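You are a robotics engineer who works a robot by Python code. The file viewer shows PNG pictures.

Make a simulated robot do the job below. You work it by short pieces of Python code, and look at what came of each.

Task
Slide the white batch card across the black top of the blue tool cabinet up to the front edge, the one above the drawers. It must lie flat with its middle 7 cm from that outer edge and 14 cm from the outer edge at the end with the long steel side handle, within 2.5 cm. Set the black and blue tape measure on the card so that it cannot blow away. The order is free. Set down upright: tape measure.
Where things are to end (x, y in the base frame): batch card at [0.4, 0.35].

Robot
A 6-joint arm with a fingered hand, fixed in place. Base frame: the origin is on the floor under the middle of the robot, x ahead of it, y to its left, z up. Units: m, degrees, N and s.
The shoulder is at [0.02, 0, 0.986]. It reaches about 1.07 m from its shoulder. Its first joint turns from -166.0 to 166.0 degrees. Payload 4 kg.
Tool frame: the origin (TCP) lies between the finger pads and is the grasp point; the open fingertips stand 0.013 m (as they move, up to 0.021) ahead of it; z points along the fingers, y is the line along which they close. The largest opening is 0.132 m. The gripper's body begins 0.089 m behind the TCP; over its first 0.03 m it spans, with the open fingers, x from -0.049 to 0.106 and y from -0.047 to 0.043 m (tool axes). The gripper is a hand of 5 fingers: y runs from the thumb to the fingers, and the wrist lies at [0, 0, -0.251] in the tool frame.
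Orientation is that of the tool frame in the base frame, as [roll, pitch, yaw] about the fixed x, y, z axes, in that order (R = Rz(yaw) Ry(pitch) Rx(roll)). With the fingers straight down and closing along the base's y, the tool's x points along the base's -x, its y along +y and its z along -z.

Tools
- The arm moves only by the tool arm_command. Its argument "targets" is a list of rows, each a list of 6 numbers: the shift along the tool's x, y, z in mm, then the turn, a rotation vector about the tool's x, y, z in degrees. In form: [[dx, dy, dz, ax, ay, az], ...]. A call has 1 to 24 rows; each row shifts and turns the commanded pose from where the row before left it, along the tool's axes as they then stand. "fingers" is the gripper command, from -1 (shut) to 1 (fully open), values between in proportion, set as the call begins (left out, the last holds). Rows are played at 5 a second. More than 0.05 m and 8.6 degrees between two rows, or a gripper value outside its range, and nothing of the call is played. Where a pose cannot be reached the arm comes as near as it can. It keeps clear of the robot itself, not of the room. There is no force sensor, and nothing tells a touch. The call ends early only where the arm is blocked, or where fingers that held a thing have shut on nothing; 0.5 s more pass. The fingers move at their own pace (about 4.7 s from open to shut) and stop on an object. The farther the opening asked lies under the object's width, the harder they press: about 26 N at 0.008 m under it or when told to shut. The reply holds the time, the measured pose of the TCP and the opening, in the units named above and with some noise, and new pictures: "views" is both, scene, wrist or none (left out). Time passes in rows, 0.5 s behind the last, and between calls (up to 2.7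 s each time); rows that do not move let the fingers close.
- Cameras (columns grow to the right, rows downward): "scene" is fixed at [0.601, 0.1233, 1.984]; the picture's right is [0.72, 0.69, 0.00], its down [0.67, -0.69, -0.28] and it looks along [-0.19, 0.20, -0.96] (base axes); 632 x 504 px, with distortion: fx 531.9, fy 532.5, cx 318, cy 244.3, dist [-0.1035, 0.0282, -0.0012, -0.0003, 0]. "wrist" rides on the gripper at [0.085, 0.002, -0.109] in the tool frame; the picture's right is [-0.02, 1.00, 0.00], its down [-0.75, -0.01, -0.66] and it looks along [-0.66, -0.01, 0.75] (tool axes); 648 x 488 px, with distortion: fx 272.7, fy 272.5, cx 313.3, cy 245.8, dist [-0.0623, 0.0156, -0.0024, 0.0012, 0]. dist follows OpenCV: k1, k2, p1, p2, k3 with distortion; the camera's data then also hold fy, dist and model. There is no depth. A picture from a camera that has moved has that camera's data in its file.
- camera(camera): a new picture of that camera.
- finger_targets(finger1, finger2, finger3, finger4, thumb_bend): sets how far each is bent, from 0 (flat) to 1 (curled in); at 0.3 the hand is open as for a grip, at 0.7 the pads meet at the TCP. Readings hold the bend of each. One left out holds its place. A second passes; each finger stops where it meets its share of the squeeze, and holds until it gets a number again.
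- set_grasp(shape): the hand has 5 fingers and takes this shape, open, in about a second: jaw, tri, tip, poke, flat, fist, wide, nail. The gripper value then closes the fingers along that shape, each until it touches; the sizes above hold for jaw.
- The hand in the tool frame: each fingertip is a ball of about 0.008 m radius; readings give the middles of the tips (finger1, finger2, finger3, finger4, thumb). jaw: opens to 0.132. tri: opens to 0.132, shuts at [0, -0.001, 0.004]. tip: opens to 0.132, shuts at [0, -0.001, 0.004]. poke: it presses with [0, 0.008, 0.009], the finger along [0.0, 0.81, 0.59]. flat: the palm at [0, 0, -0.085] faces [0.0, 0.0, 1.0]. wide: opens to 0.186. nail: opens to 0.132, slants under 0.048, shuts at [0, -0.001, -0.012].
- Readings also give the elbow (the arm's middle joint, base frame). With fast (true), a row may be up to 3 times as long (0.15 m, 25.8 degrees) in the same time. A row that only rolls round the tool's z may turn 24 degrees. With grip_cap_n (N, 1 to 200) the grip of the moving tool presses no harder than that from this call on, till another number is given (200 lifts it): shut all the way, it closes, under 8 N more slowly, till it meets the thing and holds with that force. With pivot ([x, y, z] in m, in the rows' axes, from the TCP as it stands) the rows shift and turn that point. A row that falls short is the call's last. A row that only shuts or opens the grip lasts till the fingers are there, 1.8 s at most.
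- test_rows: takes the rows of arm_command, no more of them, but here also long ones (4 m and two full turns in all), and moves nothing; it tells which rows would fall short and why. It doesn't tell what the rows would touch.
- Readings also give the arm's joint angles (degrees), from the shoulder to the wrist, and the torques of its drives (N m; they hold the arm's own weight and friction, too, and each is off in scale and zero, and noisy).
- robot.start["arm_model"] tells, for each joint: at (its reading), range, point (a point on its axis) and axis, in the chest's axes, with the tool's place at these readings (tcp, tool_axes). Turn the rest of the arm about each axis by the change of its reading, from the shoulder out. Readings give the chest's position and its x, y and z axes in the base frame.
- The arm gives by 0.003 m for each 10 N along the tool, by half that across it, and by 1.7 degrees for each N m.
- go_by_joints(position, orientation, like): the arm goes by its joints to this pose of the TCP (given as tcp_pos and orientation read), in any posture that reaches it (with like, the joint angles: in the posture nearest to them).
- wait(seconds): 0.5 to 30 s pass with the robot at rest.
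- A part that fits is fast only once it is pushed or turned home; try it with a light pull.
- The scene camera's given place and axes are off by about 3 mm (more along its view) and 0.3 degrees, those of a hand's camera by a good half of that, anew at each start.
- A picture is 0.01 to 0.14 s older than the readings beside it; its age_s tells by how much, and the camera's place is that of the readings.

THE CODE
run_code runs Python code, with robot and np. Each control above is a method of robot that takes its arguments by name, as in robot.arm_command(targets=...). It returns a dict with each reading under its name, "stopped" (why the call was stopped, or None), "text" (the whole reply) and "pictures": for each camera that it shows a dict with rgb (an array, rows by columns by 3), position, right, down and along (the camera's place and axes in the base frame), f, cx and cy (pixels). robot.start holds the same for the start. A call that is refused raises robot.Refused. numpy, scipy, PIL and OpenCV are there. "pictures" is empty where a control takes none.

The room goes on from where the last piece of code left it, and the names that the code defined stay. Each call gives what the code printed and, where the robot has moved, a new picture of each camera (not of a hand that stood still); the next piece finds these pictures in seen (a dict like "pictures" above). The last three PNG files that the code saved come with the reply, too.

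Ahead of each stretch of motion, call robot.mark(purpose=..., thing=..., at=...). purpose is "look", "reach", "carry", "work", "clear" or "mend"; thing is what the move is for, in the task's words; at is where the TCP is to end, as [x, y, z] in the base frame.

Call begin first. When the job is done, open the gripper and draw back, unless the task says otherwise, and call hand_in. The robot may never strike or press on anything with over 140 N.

Request:
begin()

```text
The code runs in /workdir/runs/start0.
t: 0.0
tcp_pos: [0.4665, 0.0005, 1.2174]
orientation: [-180.0, 0.0, -180.0]
gripper_width: 0.1319
shape: jaw
bend: [0.3, 0.3, 0.3, 0.3, 0.3]
fingertips: [[0.0358, 0.0734, 0.0054], [0.0118, 0.074, 0.0052], [-0.0119, 0.0743, 0.0047], [-0.0346, 0.073, 0.0047], [0.0002, -0.0762, 0.0026]]
joint angles: [0.0, 6.2, 0.0, 84.5, -0.6, 89.3, -89.5]
joint torques: [0.37, -15.31, -0.5, -9.8, 0.04, 0.02, -0.12]
elbow: [0.1074, -0.001, 1.4342]
chest position: [0.0003, -0.001, 0.9841]
chest axes: [[1.0, 0.0004, 0.0], [-0.0004, 1.0, 0.0], [0.0, 0.0, 1.0]]
at 0 s; pictures: scene, wrist
```

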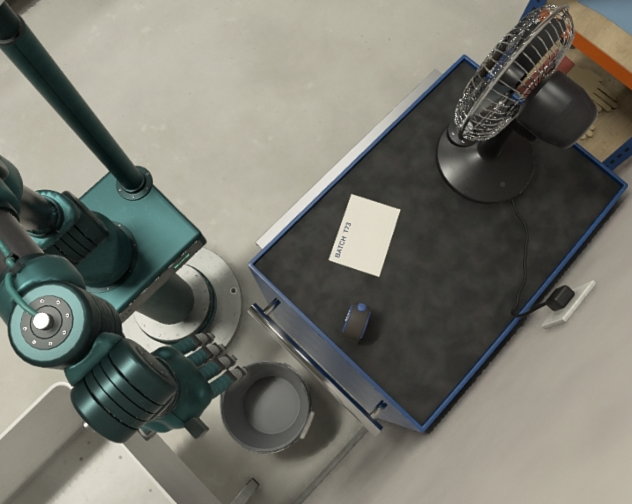

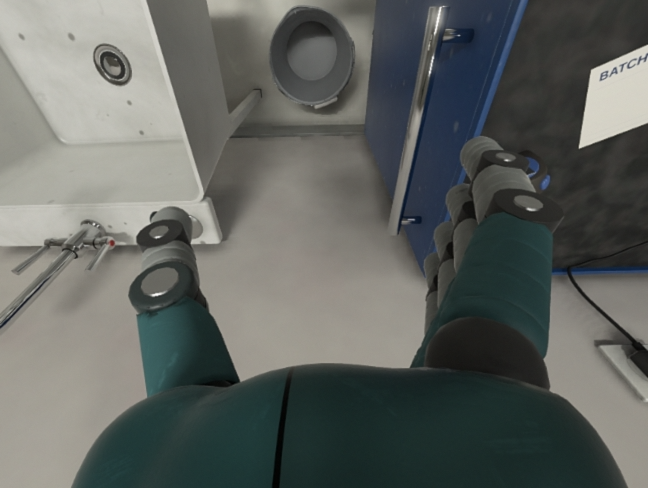

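```python
import cv2, json
from PIL import Image
s=robot.start
print({k:(v if k not in('pictures',) else None) for k,v in s.items()})
for k,p in s['pictures'].items():
    print(k,{a:b for a,b in p.items() if a!='rgb'})
P0=s['pictures']
def crop(p,x0,y0,x1,y1,k,name):
    im=p['rgb'] if isinstance(p,dict) else p
    Image.fromarray(np.asarray(im,dtype=np.uint8)[y0:y1,x0:x1]).resize(((x1-x0)*k,(y1-y0)*k),Image.BICUBIC).save(name)
crop(P0['scene'],230,150,470,450,4,'a.png')
crop(P0['wrist'],400,0,648,300,4,'b.png')
crop(P0['scene'],325,285,395,355,12,'c.png')
```

```text
{'stopped': None, 'text': 't: 0.0\ntcp_pos: [0.4665, 0.0005, 1.2174]\norientation: [-180.0, 0.0, -180.0]\ngripper_width: 0.1319\nshape: jaw\nbend: [0.3, 0.3, 0.3, 0.3, 0.3]\nfingertips: [[0.0358, 0.0734, 0.0054], [0.0118, 0.074, 0.0052], [-0.0119, 0.0743, 0.0047], [-0.0346, 0.073, 0.0047], [0.0002, -0.0762, 0.0026]]\njoint angles: [0.0, 6.2, 0.0, 84.5, -0.6, 89.3, -89.5]\njoint torques: [0.37, -15.31, -0.5, -9.8, 0.04, 0.02, -0.12]\nelbow: [0.1074, -0.001, 1.4342]\nchest position: [0.0003, -0.001, 0.9841]\nchest axes: [[1.0, 0.0004, 0.0], [-0.0004, 1.0, 0.0], [0.0, 0.0, 1.0]]', 't': 0.0, 'tcp_pos': [0.4665, 0.0005, 1.2174], 'orientation': [-180.0, 0.0, -180.0], 'gripper_width': 0.1319, 'shape': 'jaw', 'bend': [0.3, 0.3, 0.3, 0.3, 0.3], 'fingertips': [[0.0358, 0.0734, 0.0054], [0.0118, 0.074, 0.0052], [-0.0119, 0.0743, 0.0047], [-0.0346, 0.073, 0.0047], [0.0002, -0.0762, 0.0026]], 'joint angles': [0.0, 6.2, 0.0, 84.5, -0.6, 89.3, -89.5], 'joint torques': [0.37, -15.31, -0.5, -9.8, 0.04, 0.02, -0.12], 'elbow': [0.1074, -0.001, 1.4342], 'chest position': [0.0003, -0.001, 0.9841], 'chest axes': [[1.0, 0.0004, 0.0], [-0.0004, 1.0, 0.0], [0.0, 0.0, 1.0]], 'pictures': None, 'arm_model': {'at': [0.02, 6.19, 0.0,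 84.46, -0.57, 89.35, -89.46], 'range': [[-164.0, 164.0], [-84.0, 118.0], [0.0, 0.0], [2.0, 147.0], [-84.0, 84.0], [-115.0, 115.0], [-172.0, 172.0]], 'point': [[0.02, 0.0, -0.1761], [0.02, 0.0, 0.0], [0.0347, 0.0, 0.1356], [0.1092, 0.0, 0.4477], [0.3828, -0.0001, 0.485], [0.4669, 0.0007, 0.484], [0.4669, 0.0007, 0.414]], 'axis': [[0.0, 0.0, -1.0], [0.0003, 1.0, 0.0], [0.0, 0.0, 0.0], [0.0003, 1.0, 0.0], [-0.0113, 0.0, -0.9999], [-0.0096, 1.0, 0.0001], [0.0001, 0.0001, -1.0]], 'slides': [False, False, False, False, False, False, False], 'tcp': [0.4669, 0.0007, 0.2327], 'tool_axes': [[-1.0, -0.0003, -0.0001], [-0.0003, 1.0, 0.0001], [0.0001, 0.0001, -1.0]]}}
scene {'position': array([0.601 , 0.1233, 1.984 ]), 'right': array([0.7201, 0.6938, 0.    ]), 'down': array([ 0.6662, -0.6915, -0.2794]), 'along': array([-0.1939,  0.2012, -0.9602]), 'f': 531.9, 'cx': 318.0, 'cy': 244.3, 'fy': 532.5, 'dist': array([-0.1035,  0.0282, -0.0012, -0.0003,  0.    ]), 'model': 'radial', 'age_s': 0.082}
wrist {'position': array([0.3839, 0.0021, 1.3288]), 'right': array([0.0192, 0.9998, 0.0015]), 'down': array([ 0.7536, -0.0155,  0.6571]), 'along': array([ 0.6571, -0.0116, -0.7537]), 'f': 272.7, 'cx': 313.3, 'cy': 245.8, 'fy': 272.5, 'dist': array([-0.0623,  0.0156, -0.0024,  0.0012,  0.    ]), 'model': 'radial', 'age_s': 0.034}
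at 0 s; pictures: a.png, b.png, c.png
```

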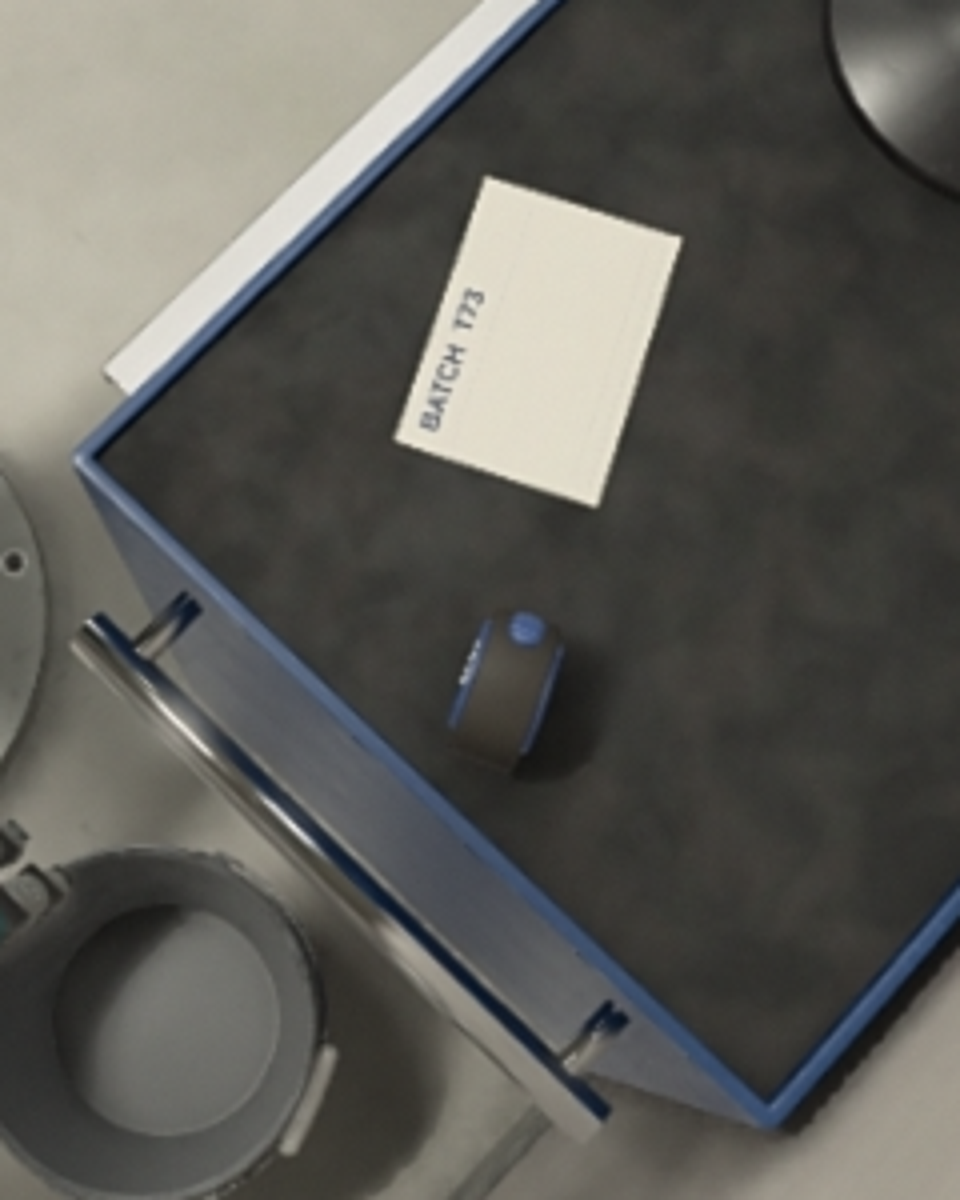

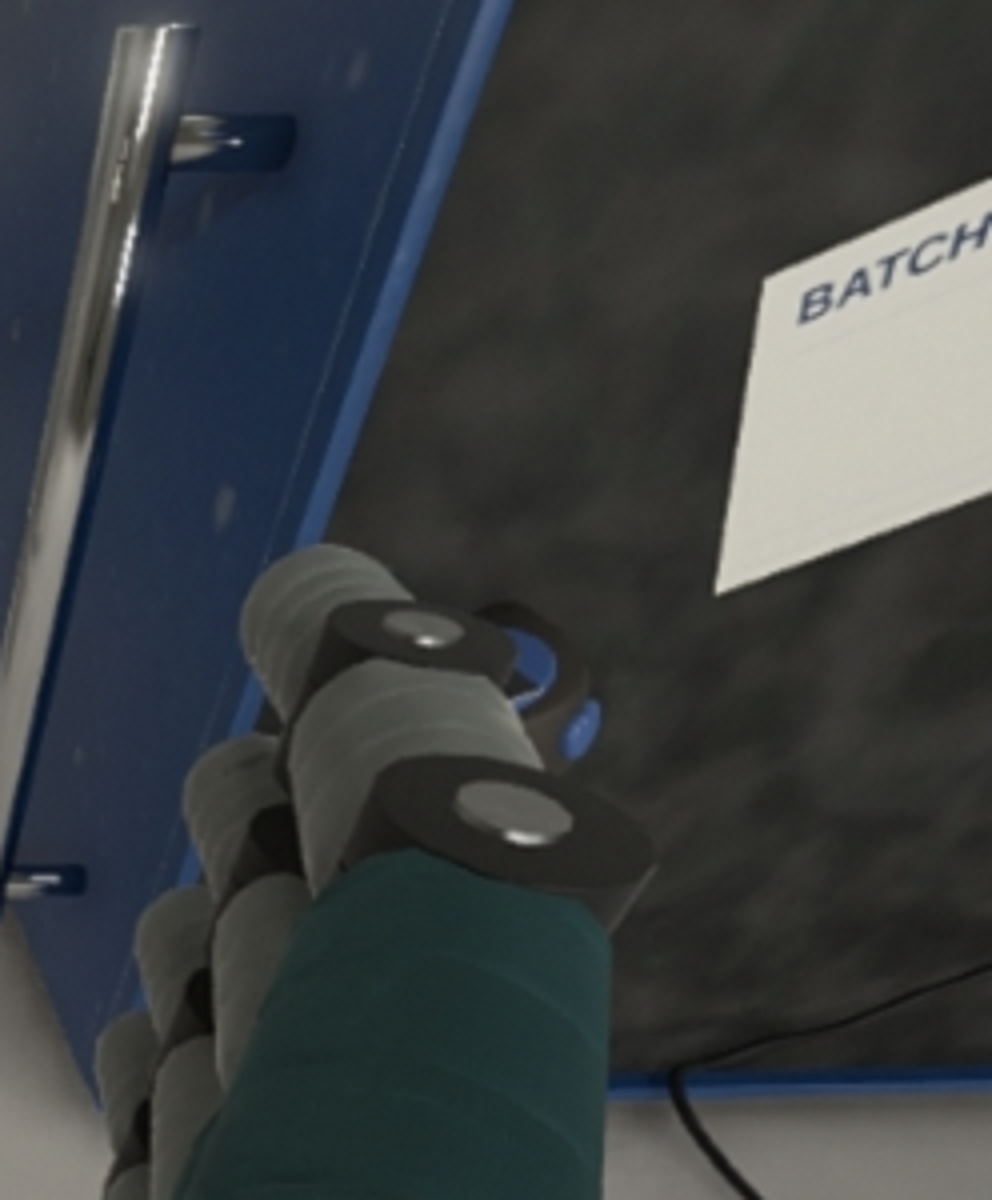

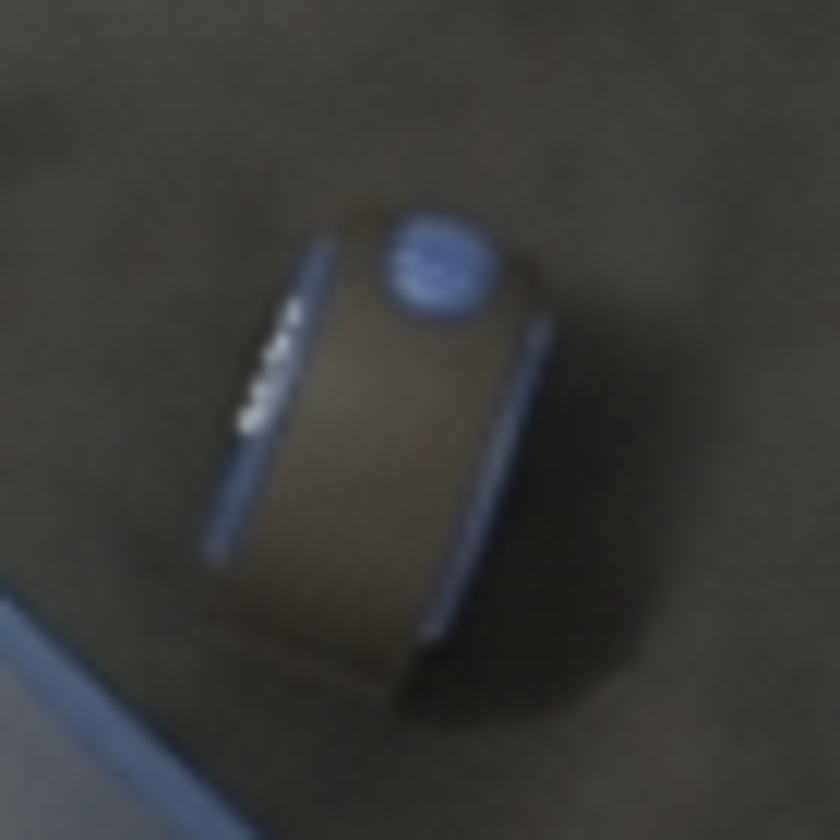

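```python
def ray(p,u,v):
    K=np.array([[p['f'],0,p['cx']],[0,p['fy'],p['cy']],[0,0,1]])
    n=cv2.undistortPointsIter(np.array([[[u,v]]],float),K,np.array(p['dist']),None,None,(3,100,1e-9))[0,0]
    d=n[0]*p['right']+n[1]*p['down']+p['along']
    return np.array(p['position']),d/np.linalg.norm(d)
def onz(p,u,v,z):
    o,d=ray(p,u,v); return o+d*(z-o[2])/d[2]
def proj(p,X):
    X=np.atleast_2d(np.array(X,float))-p['position']
    c=np.stack([X@p['right'],X@p['down'],X@p['along']],1)
    K=np.array([[p['f'],0,p['cx']],[0,p['fy'],p['cy']],[0,0,1]])
    return cv2.projectPoints(c,np.zeros(3),np.zeros(3),K,np.array(p['dist']))[0][:,0]
def tri(obs):
    A=np.zeros((3,3));b=np.zeros(3);rs=[]
    for p,u,v in obs:
        o,d=ray(p,u,v);M=np.eye(3)-np.outer(d,d);A+=M;b+=M@o;rs.append((o,M))
    X=np.linalg.solve(A,b)
    return X,[round(float(np.linalg.norm(M@(X-o))),4) for o,M in rs]
np.set_printoptions(precision=4,suppress=True)
S,W=P0['scene'],P0['wrist']
a=lambda x,y:(S,230+x/4-.5,150+y/4-.5)
b=lambda x,y:(W,400+x/4-.5,y/4-.5)
print(tri([a(394,439),b(764,278)]))
print(tri([a(598,508),b(715,597)]))
print('button',tri([a(527,628),b(581,728)]))
print('handle foot',tri([a(190,603),b(290,142)]))
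print('corner', tri([a(768,1128),b(100,1105)]))
# average a number of stills
def avg(cam,n=8):
    ps=[robot.camera(camera=cam)['pictures'][cam] for _ in range(n)]
    q=dict(ps[-1]);q['rgb']=np.mean([p['rgb'].astype(float) for p in ps],0)
    for k in('position','right','down','along'): q[k]=np.mean([p[k] for p in ps],0)
    return q
SA=avg('scene');WA=avg('wrist')
def gam(im,g=0.6): return (255*(np.clip(im,0,255)/255)**g)
crop(gam(SA['rgb']),325,285,395,355,12,'c.png')
crop(gam(SA['rgb']),400,0,632,240,4,'a.png')
crop(gam(WA['rgb']),480,120,600,230,8,'b.png')
print(WA['position'],WA['along'])
```

```text
(array([0.4323, 0.3277, 0.9651]), [0.0015, 0.0015])
(array([0.528 , 0.3719, 0.9657]), [0.0009, 0.0009])
button (array([0.5466, 0.2934, 1.0252]), [0.001, 0.001])
handle foot (array([0.4046, 0.2052, 0.9   ]), [0.0001, 0.0001])
corner (array([0.7796, 0.2113, 0.9702]), [0.0011, 0.0011])
[0.3839 0.0021 1.3288] [ 0.6571 -0.0116 -0.7537]
at 0 s; pictures: c.png, a.png, b.png
```

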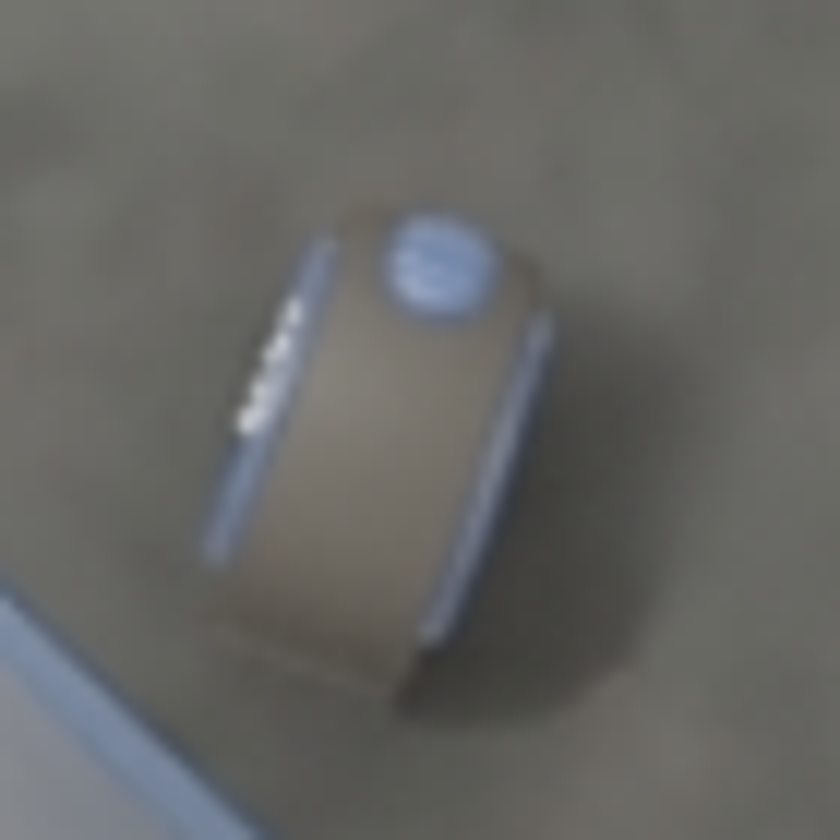

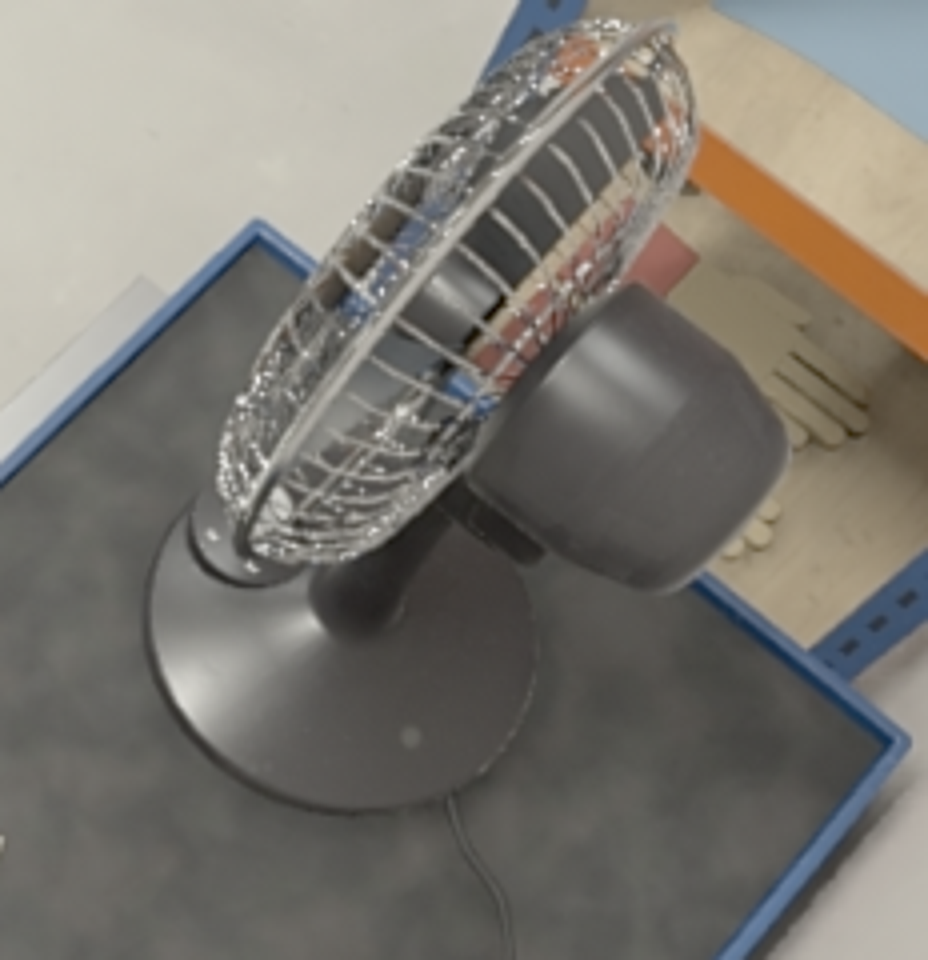

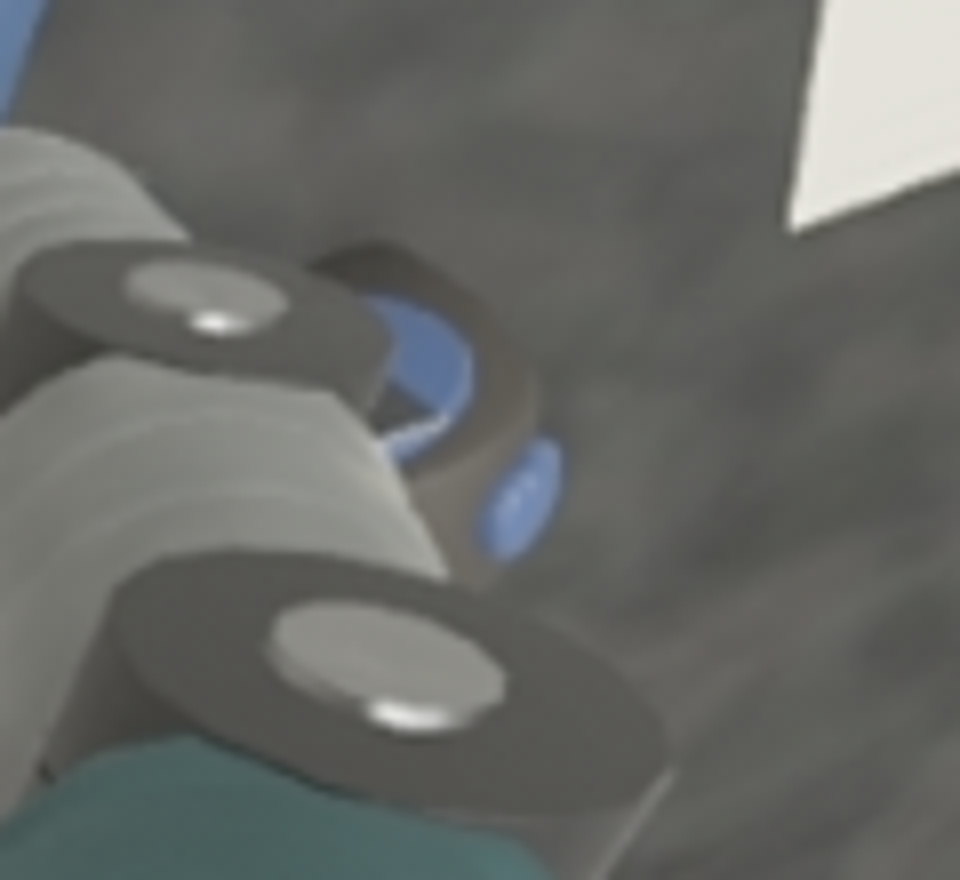

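```python
ZT=0.965
def card_corners(p,thr=150,z=None,roi=None):
    im=np.asarray(p['rgb'],float)
    g=im.mean(2)
    k=6
    G=cv2.resize(g,None,fx=k,fy=k,interpolation=cv2.INTER_LINEAR)
    m=(G>thr).astype(np.uint8)
    n,l=cv2.connectedComponents(m)
    u,v=roi
    mm=(l==l[int(v*k),int(u*k)]).astype(np.uint8)
    c=max(cv2.findContours(mm,cv2.RETR_EXTERNAL,cv2.CHAIN_APPROX_NONE)[0],key=len)[:,0]
    pts=np.array([onz(p,(x+.5)/k-.5,(y+.5)/k-.5,z or ZT)[:2] for x,y in c[::3]])
    r=cv2.minAreaRect((pts*1000).astype(np.float32))
    return r,cv2.boxPoints(r)
print(card_corners(SA,140,roi=(370,240)))
for n,(x,y) in dict(front_corner=(73,459),front_in=(96,459),back=(768,1130),back_in=(765,1103),fe=(540,0),fein=(572,0)).items():
    print(n,onz(*a(x,y),ZT),onz(*a(x,y),ZT+.01))
for n,(x,y) in dict(far=(255,217),farb=(912,742),fanl=(148,620),fanb=(350,812)).items():
    print(n,onz(S,400+x/4-.5,y/4-.5,ZT+.005))
for z in(1.15,1.2,1.25,1.3):
    print(z,onz(S,400+245/4,550/4,z),onz(S,400+670/4,20/4,z))
c=lambda x,y:(S,325+x/12-.5,285+y/12-.5)
for n,(x,y) in dict(l1=(325,238),l2=(212,562),r1=(545,315),r2=(430,640),e1=(215,622),e2=(392,700),f1=(350,200),f2=(535,262)).items():
    print(n,onz(*c(x,y),ZT+.035))
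def ortho(p,x0,x1,y0,y1,z,name,res=0.0005,g=0.7):
    xs=np.arange(x0,x1,res);ys=np.arange(y1,y0,-res)
    X,Y=np.meshgrid(xs,ys)
    uv=proj(p,np.stack([X.ravel(),Y.ravel(),np.full(X.size,z)],1)).reshape(*X.shape,2).astype(np.float32)
    im=cv2.remap(gam(np.asarray(p['rgb'],float),g).astype(np.uint8),uv[...,0],uv[...,1],cv2.INTER_CUBIC)
    for x in np.arange(np.ceil(x0*20)/20,x1,.05):
        i=int(round((x-x0)/res));cv2.line(im,(i,0),(i,im.shape[0]),(255,255,0),1);cv2.putText(im,'%.2f'%x,(i+2,12),0,.4,(255,0,0))
    for y in np.arange(np.ceil(y0*20)/20,y1,.05):
        i=int(round((y1-y)/res));cv2.line(im,(0,i),(im.shape[1],i),(255,255,0),1);cv2.putText(im,'%.2f'%y,(2,i-2),0,.4,(255,0,0))
    Image.fromarray(im).save(name)
ortho(SA,.28,.7,.15,.65,ZT,'a.png')
```

```text
(((447.5989990234375, 417.3037109375), (105.83052062988281, 149.0907745361328), 25.030261993408203), array([[368.1134, 462.4598],
       [431.1932, 327.371 ],
       [527.0846, 372.1476],
       [464.0048, 507.2364]], dtype=float32))
front_corner [0.3237 0.2109 0.965 ] [0.3264 0.21   0.975 ]
front_in [0.3319 0.2188 0.965 ] [0.3345 0.2179 0.975 ]
back [0.7816 0.2102 0.965 ] [0.7798 0.2093 0.975 ]
back_in [0.7726 0.2182 0.965 ] [0.7709 0.2173 0.975 ]
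fe [0.3215 0.555  0.965 ] [0.3242 0.5507 0.975 ]
fein [0.3336 0.5668 0.965 ] [0.3362 0.5624 0.975 ]
far [0.3218 0.8875 0.97  ]
farb [0.78   0.8872 0.97  ]
fanl [0.4395 0.6504 0.97  ]
fanb [0.5844 0.641  0.97  ]
1.15 [0.4784 0.6128 1.15  ] [0.4468 0.9921 1.15  ]
1.2 [0.4858 0.5835 1.2   ] [0.456 0.94  1.2  ]
1.25 [0.4931 0.5541 1.25  ] [0.4653 0.8879 1.25  ]
1.3 [0.5005 0.5248 1.3   ] [0.4745 0.8358 1.3   ]
l1 [0.5285 0.289  1.    ]
l2 [0.5503 0.2401 1.    ]
r1 [0.5615 0.3038 1.    ]
r2 [0.5827 0.2545 1.    ]
e1 [0.557  0.2337 1.    ]
e2 [0.5847 0.2438 1.    ]
f1 [0.5272 0.296  1.    ]
f2 [0.5547 0.3089 1.    ]
at 0 s; pictures: a.png
```

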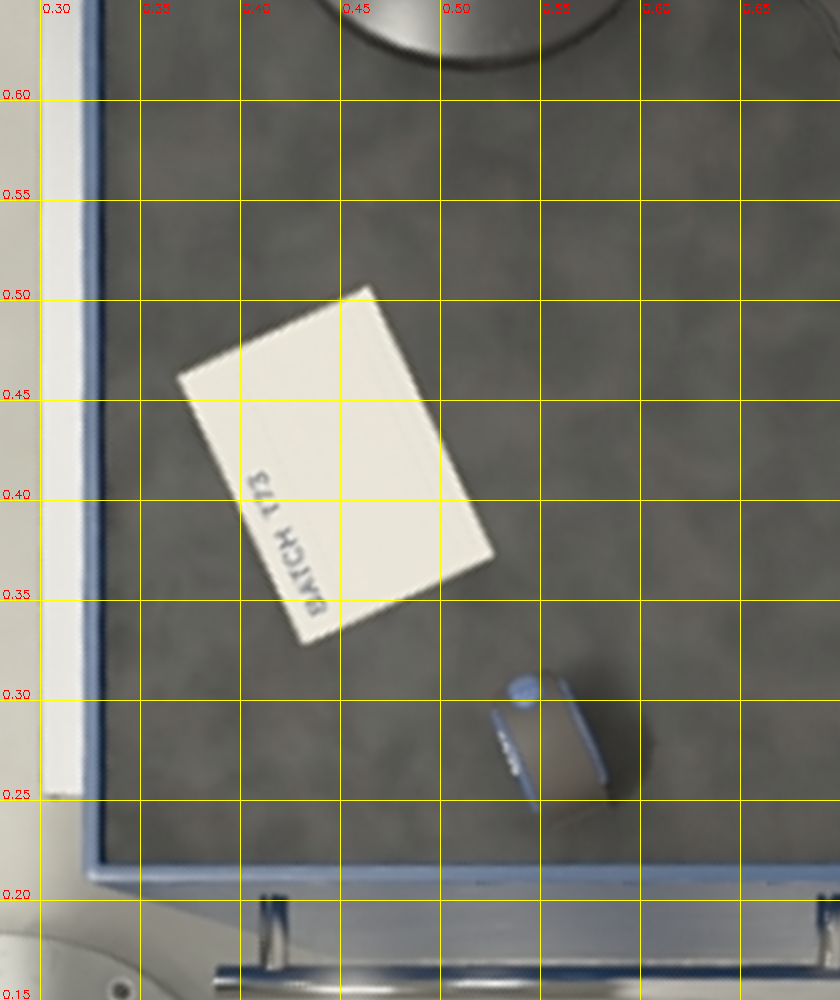

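```python
from scipy.spatial.transform import Rotation as Ro, Slerp
def Rdir(deg,tilt=0):  # fingers down, tool y along direction deg
    return Ro.from_euler('z',deg-90,degrees=True)*Ro.from_euler('xyz',[180,0,180],degrees=True)*Ro.from_euler('x',tilt,degrees=True)
cmdP=np.array([0.4667,0.0003,1.2172]);cmdR=Rdir(90)
def mkrows(poses):
    P,R=cmdP,cmdR;rows=[]
    for p,r in poses:
        rows.append([float(v) for v in np.r_[R.inv().apply(np.array(p)-P)*1000,(R.inv()*r).as_rotvec(degrees=True)]]);P,R=np.array(p),r
    return rows
def curve(ctrl,R1,n,ease=True,rot_end=1.0):
    pts=[cmdP]+[np.array(c,float) for c in ctrl]
    def bez(t):
        q=pts
        while len(q)>1:q=[q[i]*(1-t)+q[i+1]*t for i in range(len(q)-1)]
        return q[0]
    D=np.array([bez(t) for t in np.linspace(0,1,300)]);L=np.r_[0,np.cumsum(np.linalg.norm(np.diff(D,axis=0),axis=1))];L/=L[-1]
    sl=Slerp([0,1],Ro.concatenate([cmdR,R1]));out=[]
    for i in range(1,n+1):
        t=i/n;u=t*t*(3-2*t) if ease else t
        out.append((np.array([np.interp(u,L,D[:,k]) for k in range(3)]),sl(min(1,u/rot_end))))
    return out
LOG=[]
def play(poses,**kw):
    global cmdP,cmdR
    r=robot.arm_command(targets=mkrows(poses),**kw)
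    cmdP,cmdR=np.array(poses[-1][0]),poses[-1][1]
    LOG.append(r);print(r['text'],'\nstopped',r['stopped'],'cmd',cmdP,cmdR.as_euler('xyz',degrees=True));print('tips',tips(r))
    return r
def tips(r): return np.array(r['tcp_pos'])+Ro.from_euler('xyz',r['orientation'],degrees=True).apply(r['fingertips'])
goal=[0.4476,0.4173,1.025]
ps=curve([[0.455,0.33,1.18],goal],Rdir(25),17,rot_end=.95)
rows=mkrows(ps);print(np.max(np.linalg.norm(np.array(rows)[:,:3],axis=1)))
t=robot.test_rows(targets=rows);print(t['text'])
```

```text
41.94446919645965
every row is in reach
fingertips at the last pose, as now bent (base frame): [[0.5, 0.481, 1.021], [0.51, 0.46, 1.021], [0.52, 0.438, 1.021], [0.53, 0.417, 1.021], [0.379, 0.386, 1.023]]
at 0 s; pictures: scene, wrist
```

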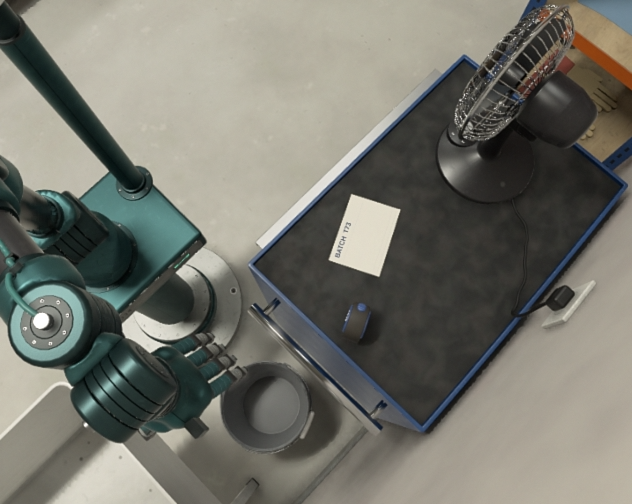

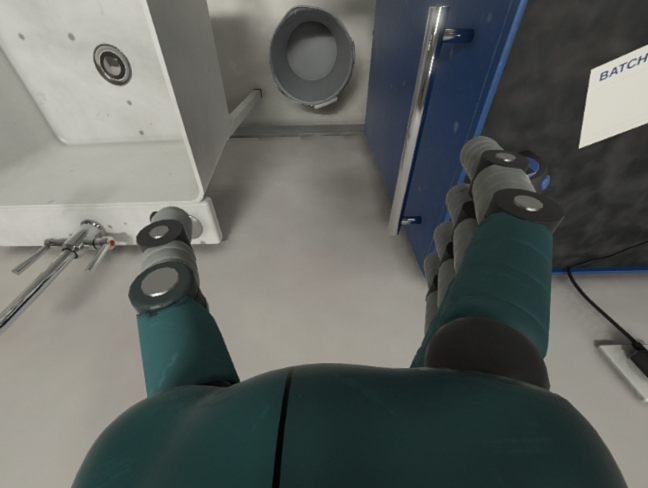

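```python
robot.mark(purpose="reach",thing="batch card",at=[0.4476,0.4173,0.984])
r=play(ps,fingers=-0.12,views='both')
```

```text
t: 3.9
tcp_pos: [0.4472, 0.4181, 1.0251]
orientation: [-179.8, 0.2, 115.2]
gripper_width: 0.0583
shape: jaw
bend: [0.53, 0.53, 0.53, 0.53, 0.52]
fingertips: [[0.035, 0.0378, 0.0046], [0.0121, 0.0372, 0.0048], [-0.0121, 0.0364, 0.0045], [-0.0346, 0.0377, 0.0045], [-0.0002, -0.0402, 0.0035]]
joint angles: [-44.5, 28.4, 0.0, 82.5, 0.5, 69.4, 18.8]
joint torques: [1.18, -26.6, 0.34, -8.73, -0.04, -0.14, -0.04]
elbow: [0.2005, 0.1777, 1.3673]
joints allow a turn about the tool's z of: [150.0, -190.0]
chest position: [0.0003, -0.001, 0.9841]
chest axes: [[1.0, 0.0, 0.0], [0.0, 1.0, 0.0], [0.0, 0.0, 1.0]] 
stopped None cmd [0.4476 0.4173 1.025 ] [180.   0. 115.]
tips [[0.4665 0.4658 1.0202]
 [0.4757 0.4449 1.0201]
 [0.4853 0.4226 1.0205]
 [0.496  0.4028 1.0206]
 [0.4109 0.4008 1.0217]]
at 4 s; pictures: scene, wrist
```

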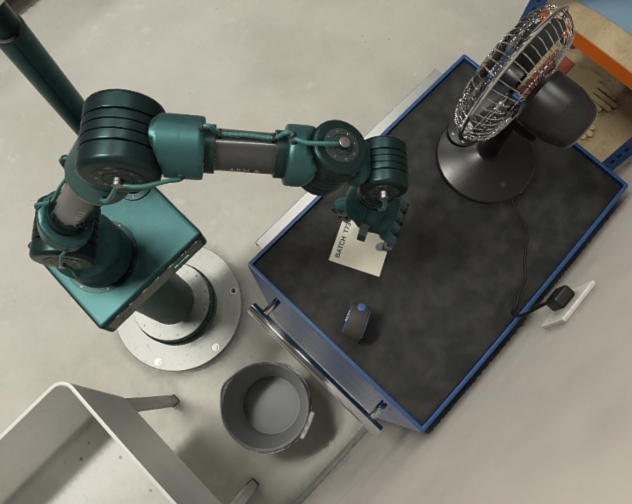

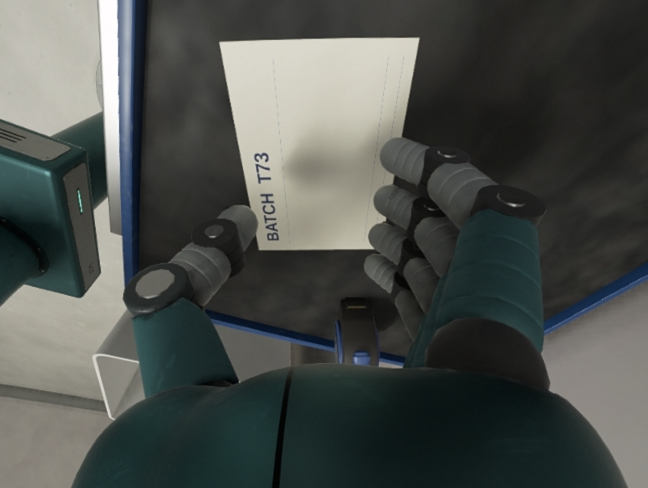

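```python
W1=avg('wrist',6)
print(W1['position'],W1['along'],seen['wrist']['position'],seen['wrist']['along'],r['pictures']['wrist']['position'])
def sub(p,pts,w=4):
    g=np.asarray(p['rgb'],np.float32).mean(2)
    return cv2.cornerSubPix(g,np.array(pts,np.float32).reshape(-1,1,2),(w,w),(-1,-1),(3,50,1e-3))[:,0]
cw=sub(W1,[(220,42),(419,38),(258,250)]);cs=sub(SA,[(351,194),(400,209),(329,259)],3)
print(cw,cs)
for i in range(3):print(tri([(W1,*cw[i]),(SA,*cs[i])]))
print(tri([(W1,*cw[2]),(WA,*sub(WA,[(590,69)])[0])]))
for z in(.960,.963,.965,.967,.97):
    q=[onz(W1,*c_,z) for c_ in cw];print(z,np.linalg.norm(q[0]-q[1]),np.linalg.norm(q[0]-q[2]),(q[1]+q[2])/2)
crop(gam(W1['rgb']),310,280,410,380,9,'b.png')
ortho(W1,.28,.7,.15,.55,ZT,'a.png')
T=[robot.camera(camera='wrist') for _ in range(3)]
print(T[0]['text'],T[1]['text'])
```

```text
[0.4145 0.4968 1.1368] [ 0.2672 -0.6043 -0.7506] [0.4145 0.4968 1.1368] [ 0.2672 -0.6043 -0.7506] [0.4145 0.4968 1.1368]
[[218.7327  41.5679]
 [419.1096  37.4084]
 [258.5796 249.6755]] [[351.0952 193.4928]
 [400.1754 209.0915]
 [328.0901 259.4322]]
(array([0.3691, 0.465 , 0.956 ]), [0.0022, 0.0022])
(array([0.4654, 0.5085, 0.966 ]), [0.0021, 0.0021])
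(array([0.433 , 0.3298, 0.9602]), [0.0026, 0.0026])
(array([0.435 , 0.3312, 0.9607]), [0.0004, 0.0004])
0.96 0.10612066935139215 0.1492246256882625 [0.452  0.4206 0.96  ]
0.963 0.10431997926058799 0.1466925336234164 [0.4514 0.4219 0.963 ]
0.965 0.10311951920005186 0.14500447224685237 [0.4509 0.4227 0.965 ]
0.967 0.10191905913951575 0.14331641087028832 [0.4505 0.4236 0.967 ]
0.97 0.10011836904871156 0.1407843188054422 [0.4499 0.4249 0.97  ]
taken taken
at 4 s; pictures: b.png, a.png
```

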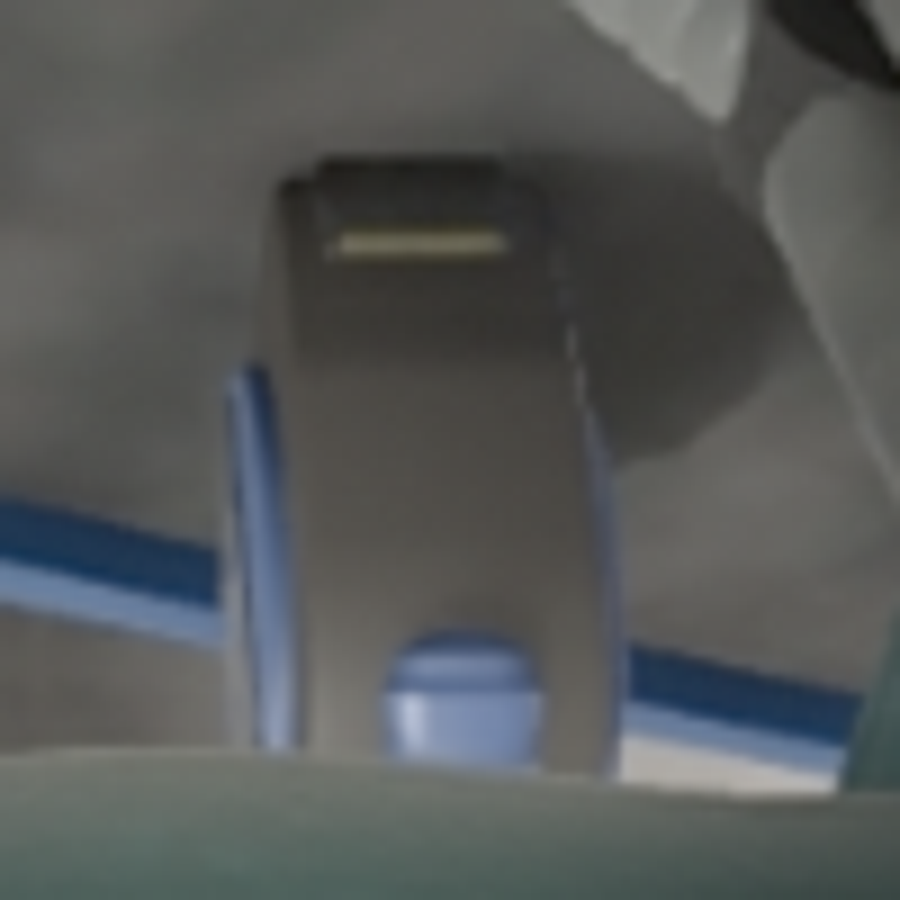

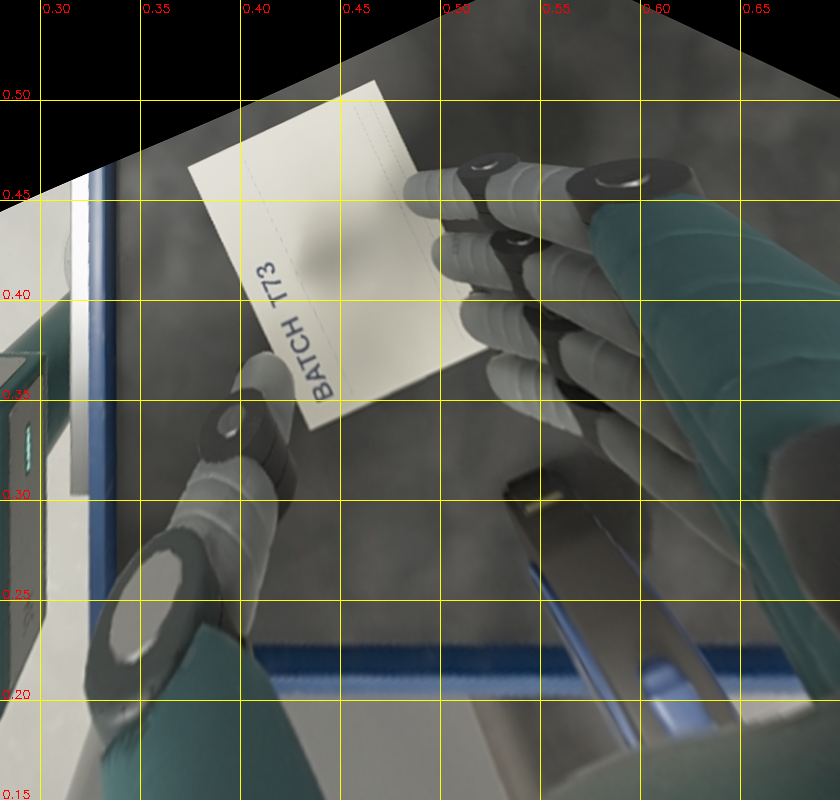

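```python
ZT=0.961
robot.mark(purpose="reach",thing="batch card",at=[0.451,0.420,0.971])
ps=curve([[0.451,0.420,1.0],[0.451,0.420,0.976]],Rdir(25,-1),5)+[([0.451,0.420,0.9735],Rdir(25,-1)),([0.451,0.420,0.971],Rdir(25,-1))]
r=play(ps,views='both')
```

```text
t: 5.8
tcp_pos: [0.4515, 0.4207, 0.974]
orientation: [179.6, -0.1, 115.2]
gripper_width: 0.0583
shape: jaw
bend: [0.53, 0.53, 0.53, 0.53, 0.52]
fingertips: [[0.035, 0.0378, 0.0046], [0.0121, 0.0372, 0.0048], [-0.0121, 0.0364, 0.0045], [-0.0346, 0.0377, 0.0045], [-0.0002, -0.0402, 0.0035]]
joint angles: [-44.3, 30.6, 0.0, 87.1, 0.2, 61.9, 18.9]
joint torques: [0.95, -23.44, 0.57, -7.56, 0.26, -0.57, -0.13]
elbow: [0.2105, 0.1865, 1.3526]
joints allow a turn about the tool's z of: [150.0, -190.0]
chest position: [0.0002, -0.0011, 0.9841]
chest axes: [[1.0, 0.0, 0.0001], [0.0, 1.0, 0.0001], [-0.0001, -0.0001, 1.0]] 
stopped None cmd [0.451 0.42  0.971] [179.   0. 115.]
tips [[0.4708 0.4685 0.9697]
 [0.48   0.4475 0.9695]
 [0.4896 0.4253 0.9697]
 [0.5004 0.4055 0.9697]
 [0.4152 0.4034 0.9702]]
at 6 s; pictures: scene, wrist
```

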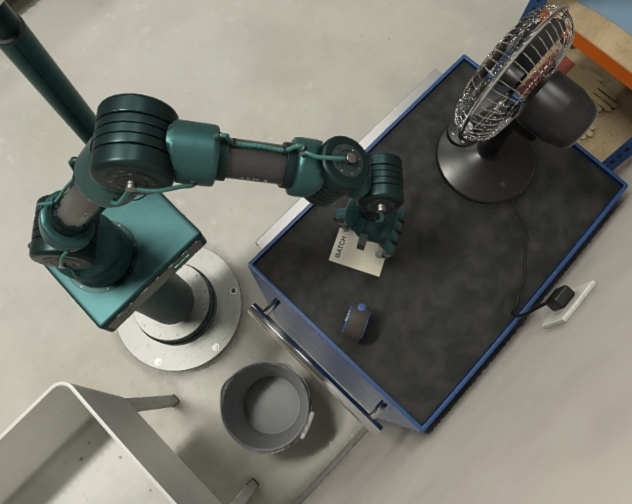

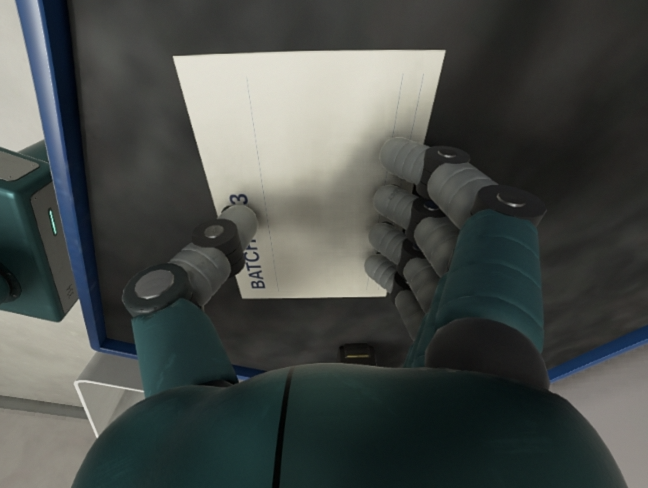

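```python
W2=r['pictures']['wrist']
robot.mark(purpose="work",thing="batch card",at=[0.398,0.351,0.971])
r=play(curve([[0.398,0.351,0.971]],Rdir(0,-1),13,rot_end=.95),views='both')
```

```text
t: 8.9
tcp_pos: [0.3991, 0.3522, 0.9742]
orientation: [179.2, -0.3, 89.9]
gripper_width: 0.0598
shape: jaw
bend: [0.52, 0.52, 0.52, 0.52, 0.51]
fingertips: [[0.035, 0.0378, 0.0046], [0.0121, 0.0372, 0.0048], [-0.0121, 0.0364, 0.0045], [-0.0346, 0.0377, 0.0045], [-0.0005, -0.041, 0.0032]]
joint angles: [-43.1, 20.6, 0.0, 104.2, 0.4, 54.4, 42.9]
joint torques: [0.62, -19.89, 0.54, -7.18, 0.52, 0.05, -0.22]
elbow: [0.1642, 0.1357, 1.3973]
joints allow a turn about the tool's z of: [130.0, -210.0]
chest position: [0.0003, -0.001, 0.9841]
chest axes: [[1.0, 0.0, 0.0], [0.0, 1.0, 0.0], [0.0, 0.0, 1.0]] 
stopped None cmd [0.398 0.351 0.971] [179.   0.  90.]
tips [[0.437  0.3872 0.9703]
 [0.4364 0.3643 0.97  ]
 [0.4355 0.3401 0.9701]
 [0.4368 0.3176 0.97  ]
 [0.3581 0.3518 0.9704]]
at 9 s; pictures: scene, wrist
```

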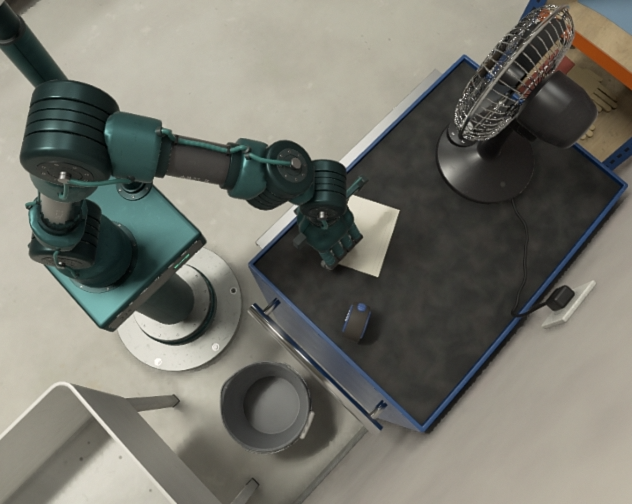

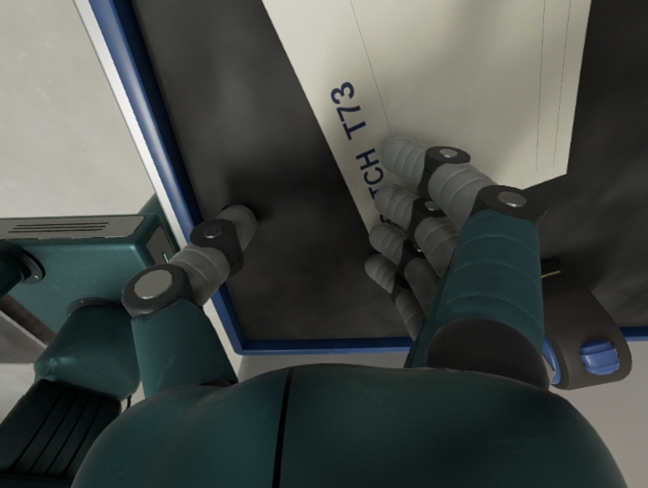

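```python
W3=avg('wrist',6);S3=avg('scene',6)
print(sub(S3,[(400,209),(379,276)],3),sub(SA,[(400,209),(379,276)],3))
def toolcam(p,r):
    R=Ro.from_euler('xyz',r['orientation'],degrees=True).inv();q=dict(p)
    q['position']=R.apply(p['position']-np.array(r['tcp_pos']))
    for k in('right','down','along'):q[k]=R.apply(p[k])
    return q
TC=toolcam(W3,LOG[-1]);print(TC['position'],TC['along'])
def onx(p,u,v,x):
    o,d=ray(p,u,v);return o+d*(x-o[0])/d[0]
print('dip',onx(TC,448,154,.045),'pip',onx(TC,512,199,.046),'thumb',onx(TC,214,230,.011),onx(TC,154,283,.012))
im=gam(W3['rgb']).astype(np.uint8);k=4
im=cv2.resize(im,None,fx=k,fy=k,interpolation=cv2.INTER_CUBIC)
for t_ in LOG[-1]['fingertips']:
    u,v=proj(TC,t_)[0];d=np.linalg.norm(np.array(t_)-TC['position'])
    cv2.circle(im,(int((u+.5)*k),int((v+.5)*k)),int(272*.008/d*k),(255,0,0),1)
Image.fromarray(im[100*k:330*k,330*k:570*k]).save('a.png');Image.fromarray(im[160*k:330*k,100*k:300*k]).save('b.png')
crop(gam(W2['rgb'],1.0),170,110,490,330,4,'c.png')
c2=sub(W2,[(173,56),(446,49),(241,298)])
for i in range(3):print(tri([(W1,*cw[i]),(W2,*c2[i])]))
for z in(.958,.960,.961,.962,.963):
    q=[onz(W2,*c_,z) for c_ in c2];print(z,np.linalg.norm(q[0]-q[1]),np.linalg.norm(q[0]-q[2]),(q[1]+q[2])/2)
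```

```text
[[399.4023 209.7433]
 [377.472  276.804 ]] [[400.1754 209.0915]
 [378.5388 276.426 ]]
[ 0.0854  0.0021 -0.1105] [-0.6584 -0.0139  0.7525]
dip [ 0.045   0.0506 -0.0143] pip [ 0.046   0.0558 -0.0473] thumb [ 0.011  -0.0445 -0.0138] [ 0.012  -0.0578 -0.0463]
(array([0.3737, 0.4667, 0.9656]), [0.0, 0.0])
(array([0.4731, 0.5115, 0.945 ]), [0.0004, 0.0004])
(array([0.4348, 0.3306, 0.9601]), [0.0007, 0.0007])
0.958 0.10688675401044294 0.151006356953552 [0.4512 0.4188 0.958 ]
0.96 0.10520614467065605 0.14863204316497414 [0.4506 0.4201 0.96  ]
0.961 0.10436584000076264 0.1474448862706852 [0.4503 0.4207 0.961 ]
0.962 0.10352553533086922 0.14625772937639628 [0.45   0.4213 0.962 ]
0.963 0.10268523066097586 0.1450705724821073 [0.4498 0.4219 0.963 ]
at 9 s; pictures: a.png, b.png, c.png
```

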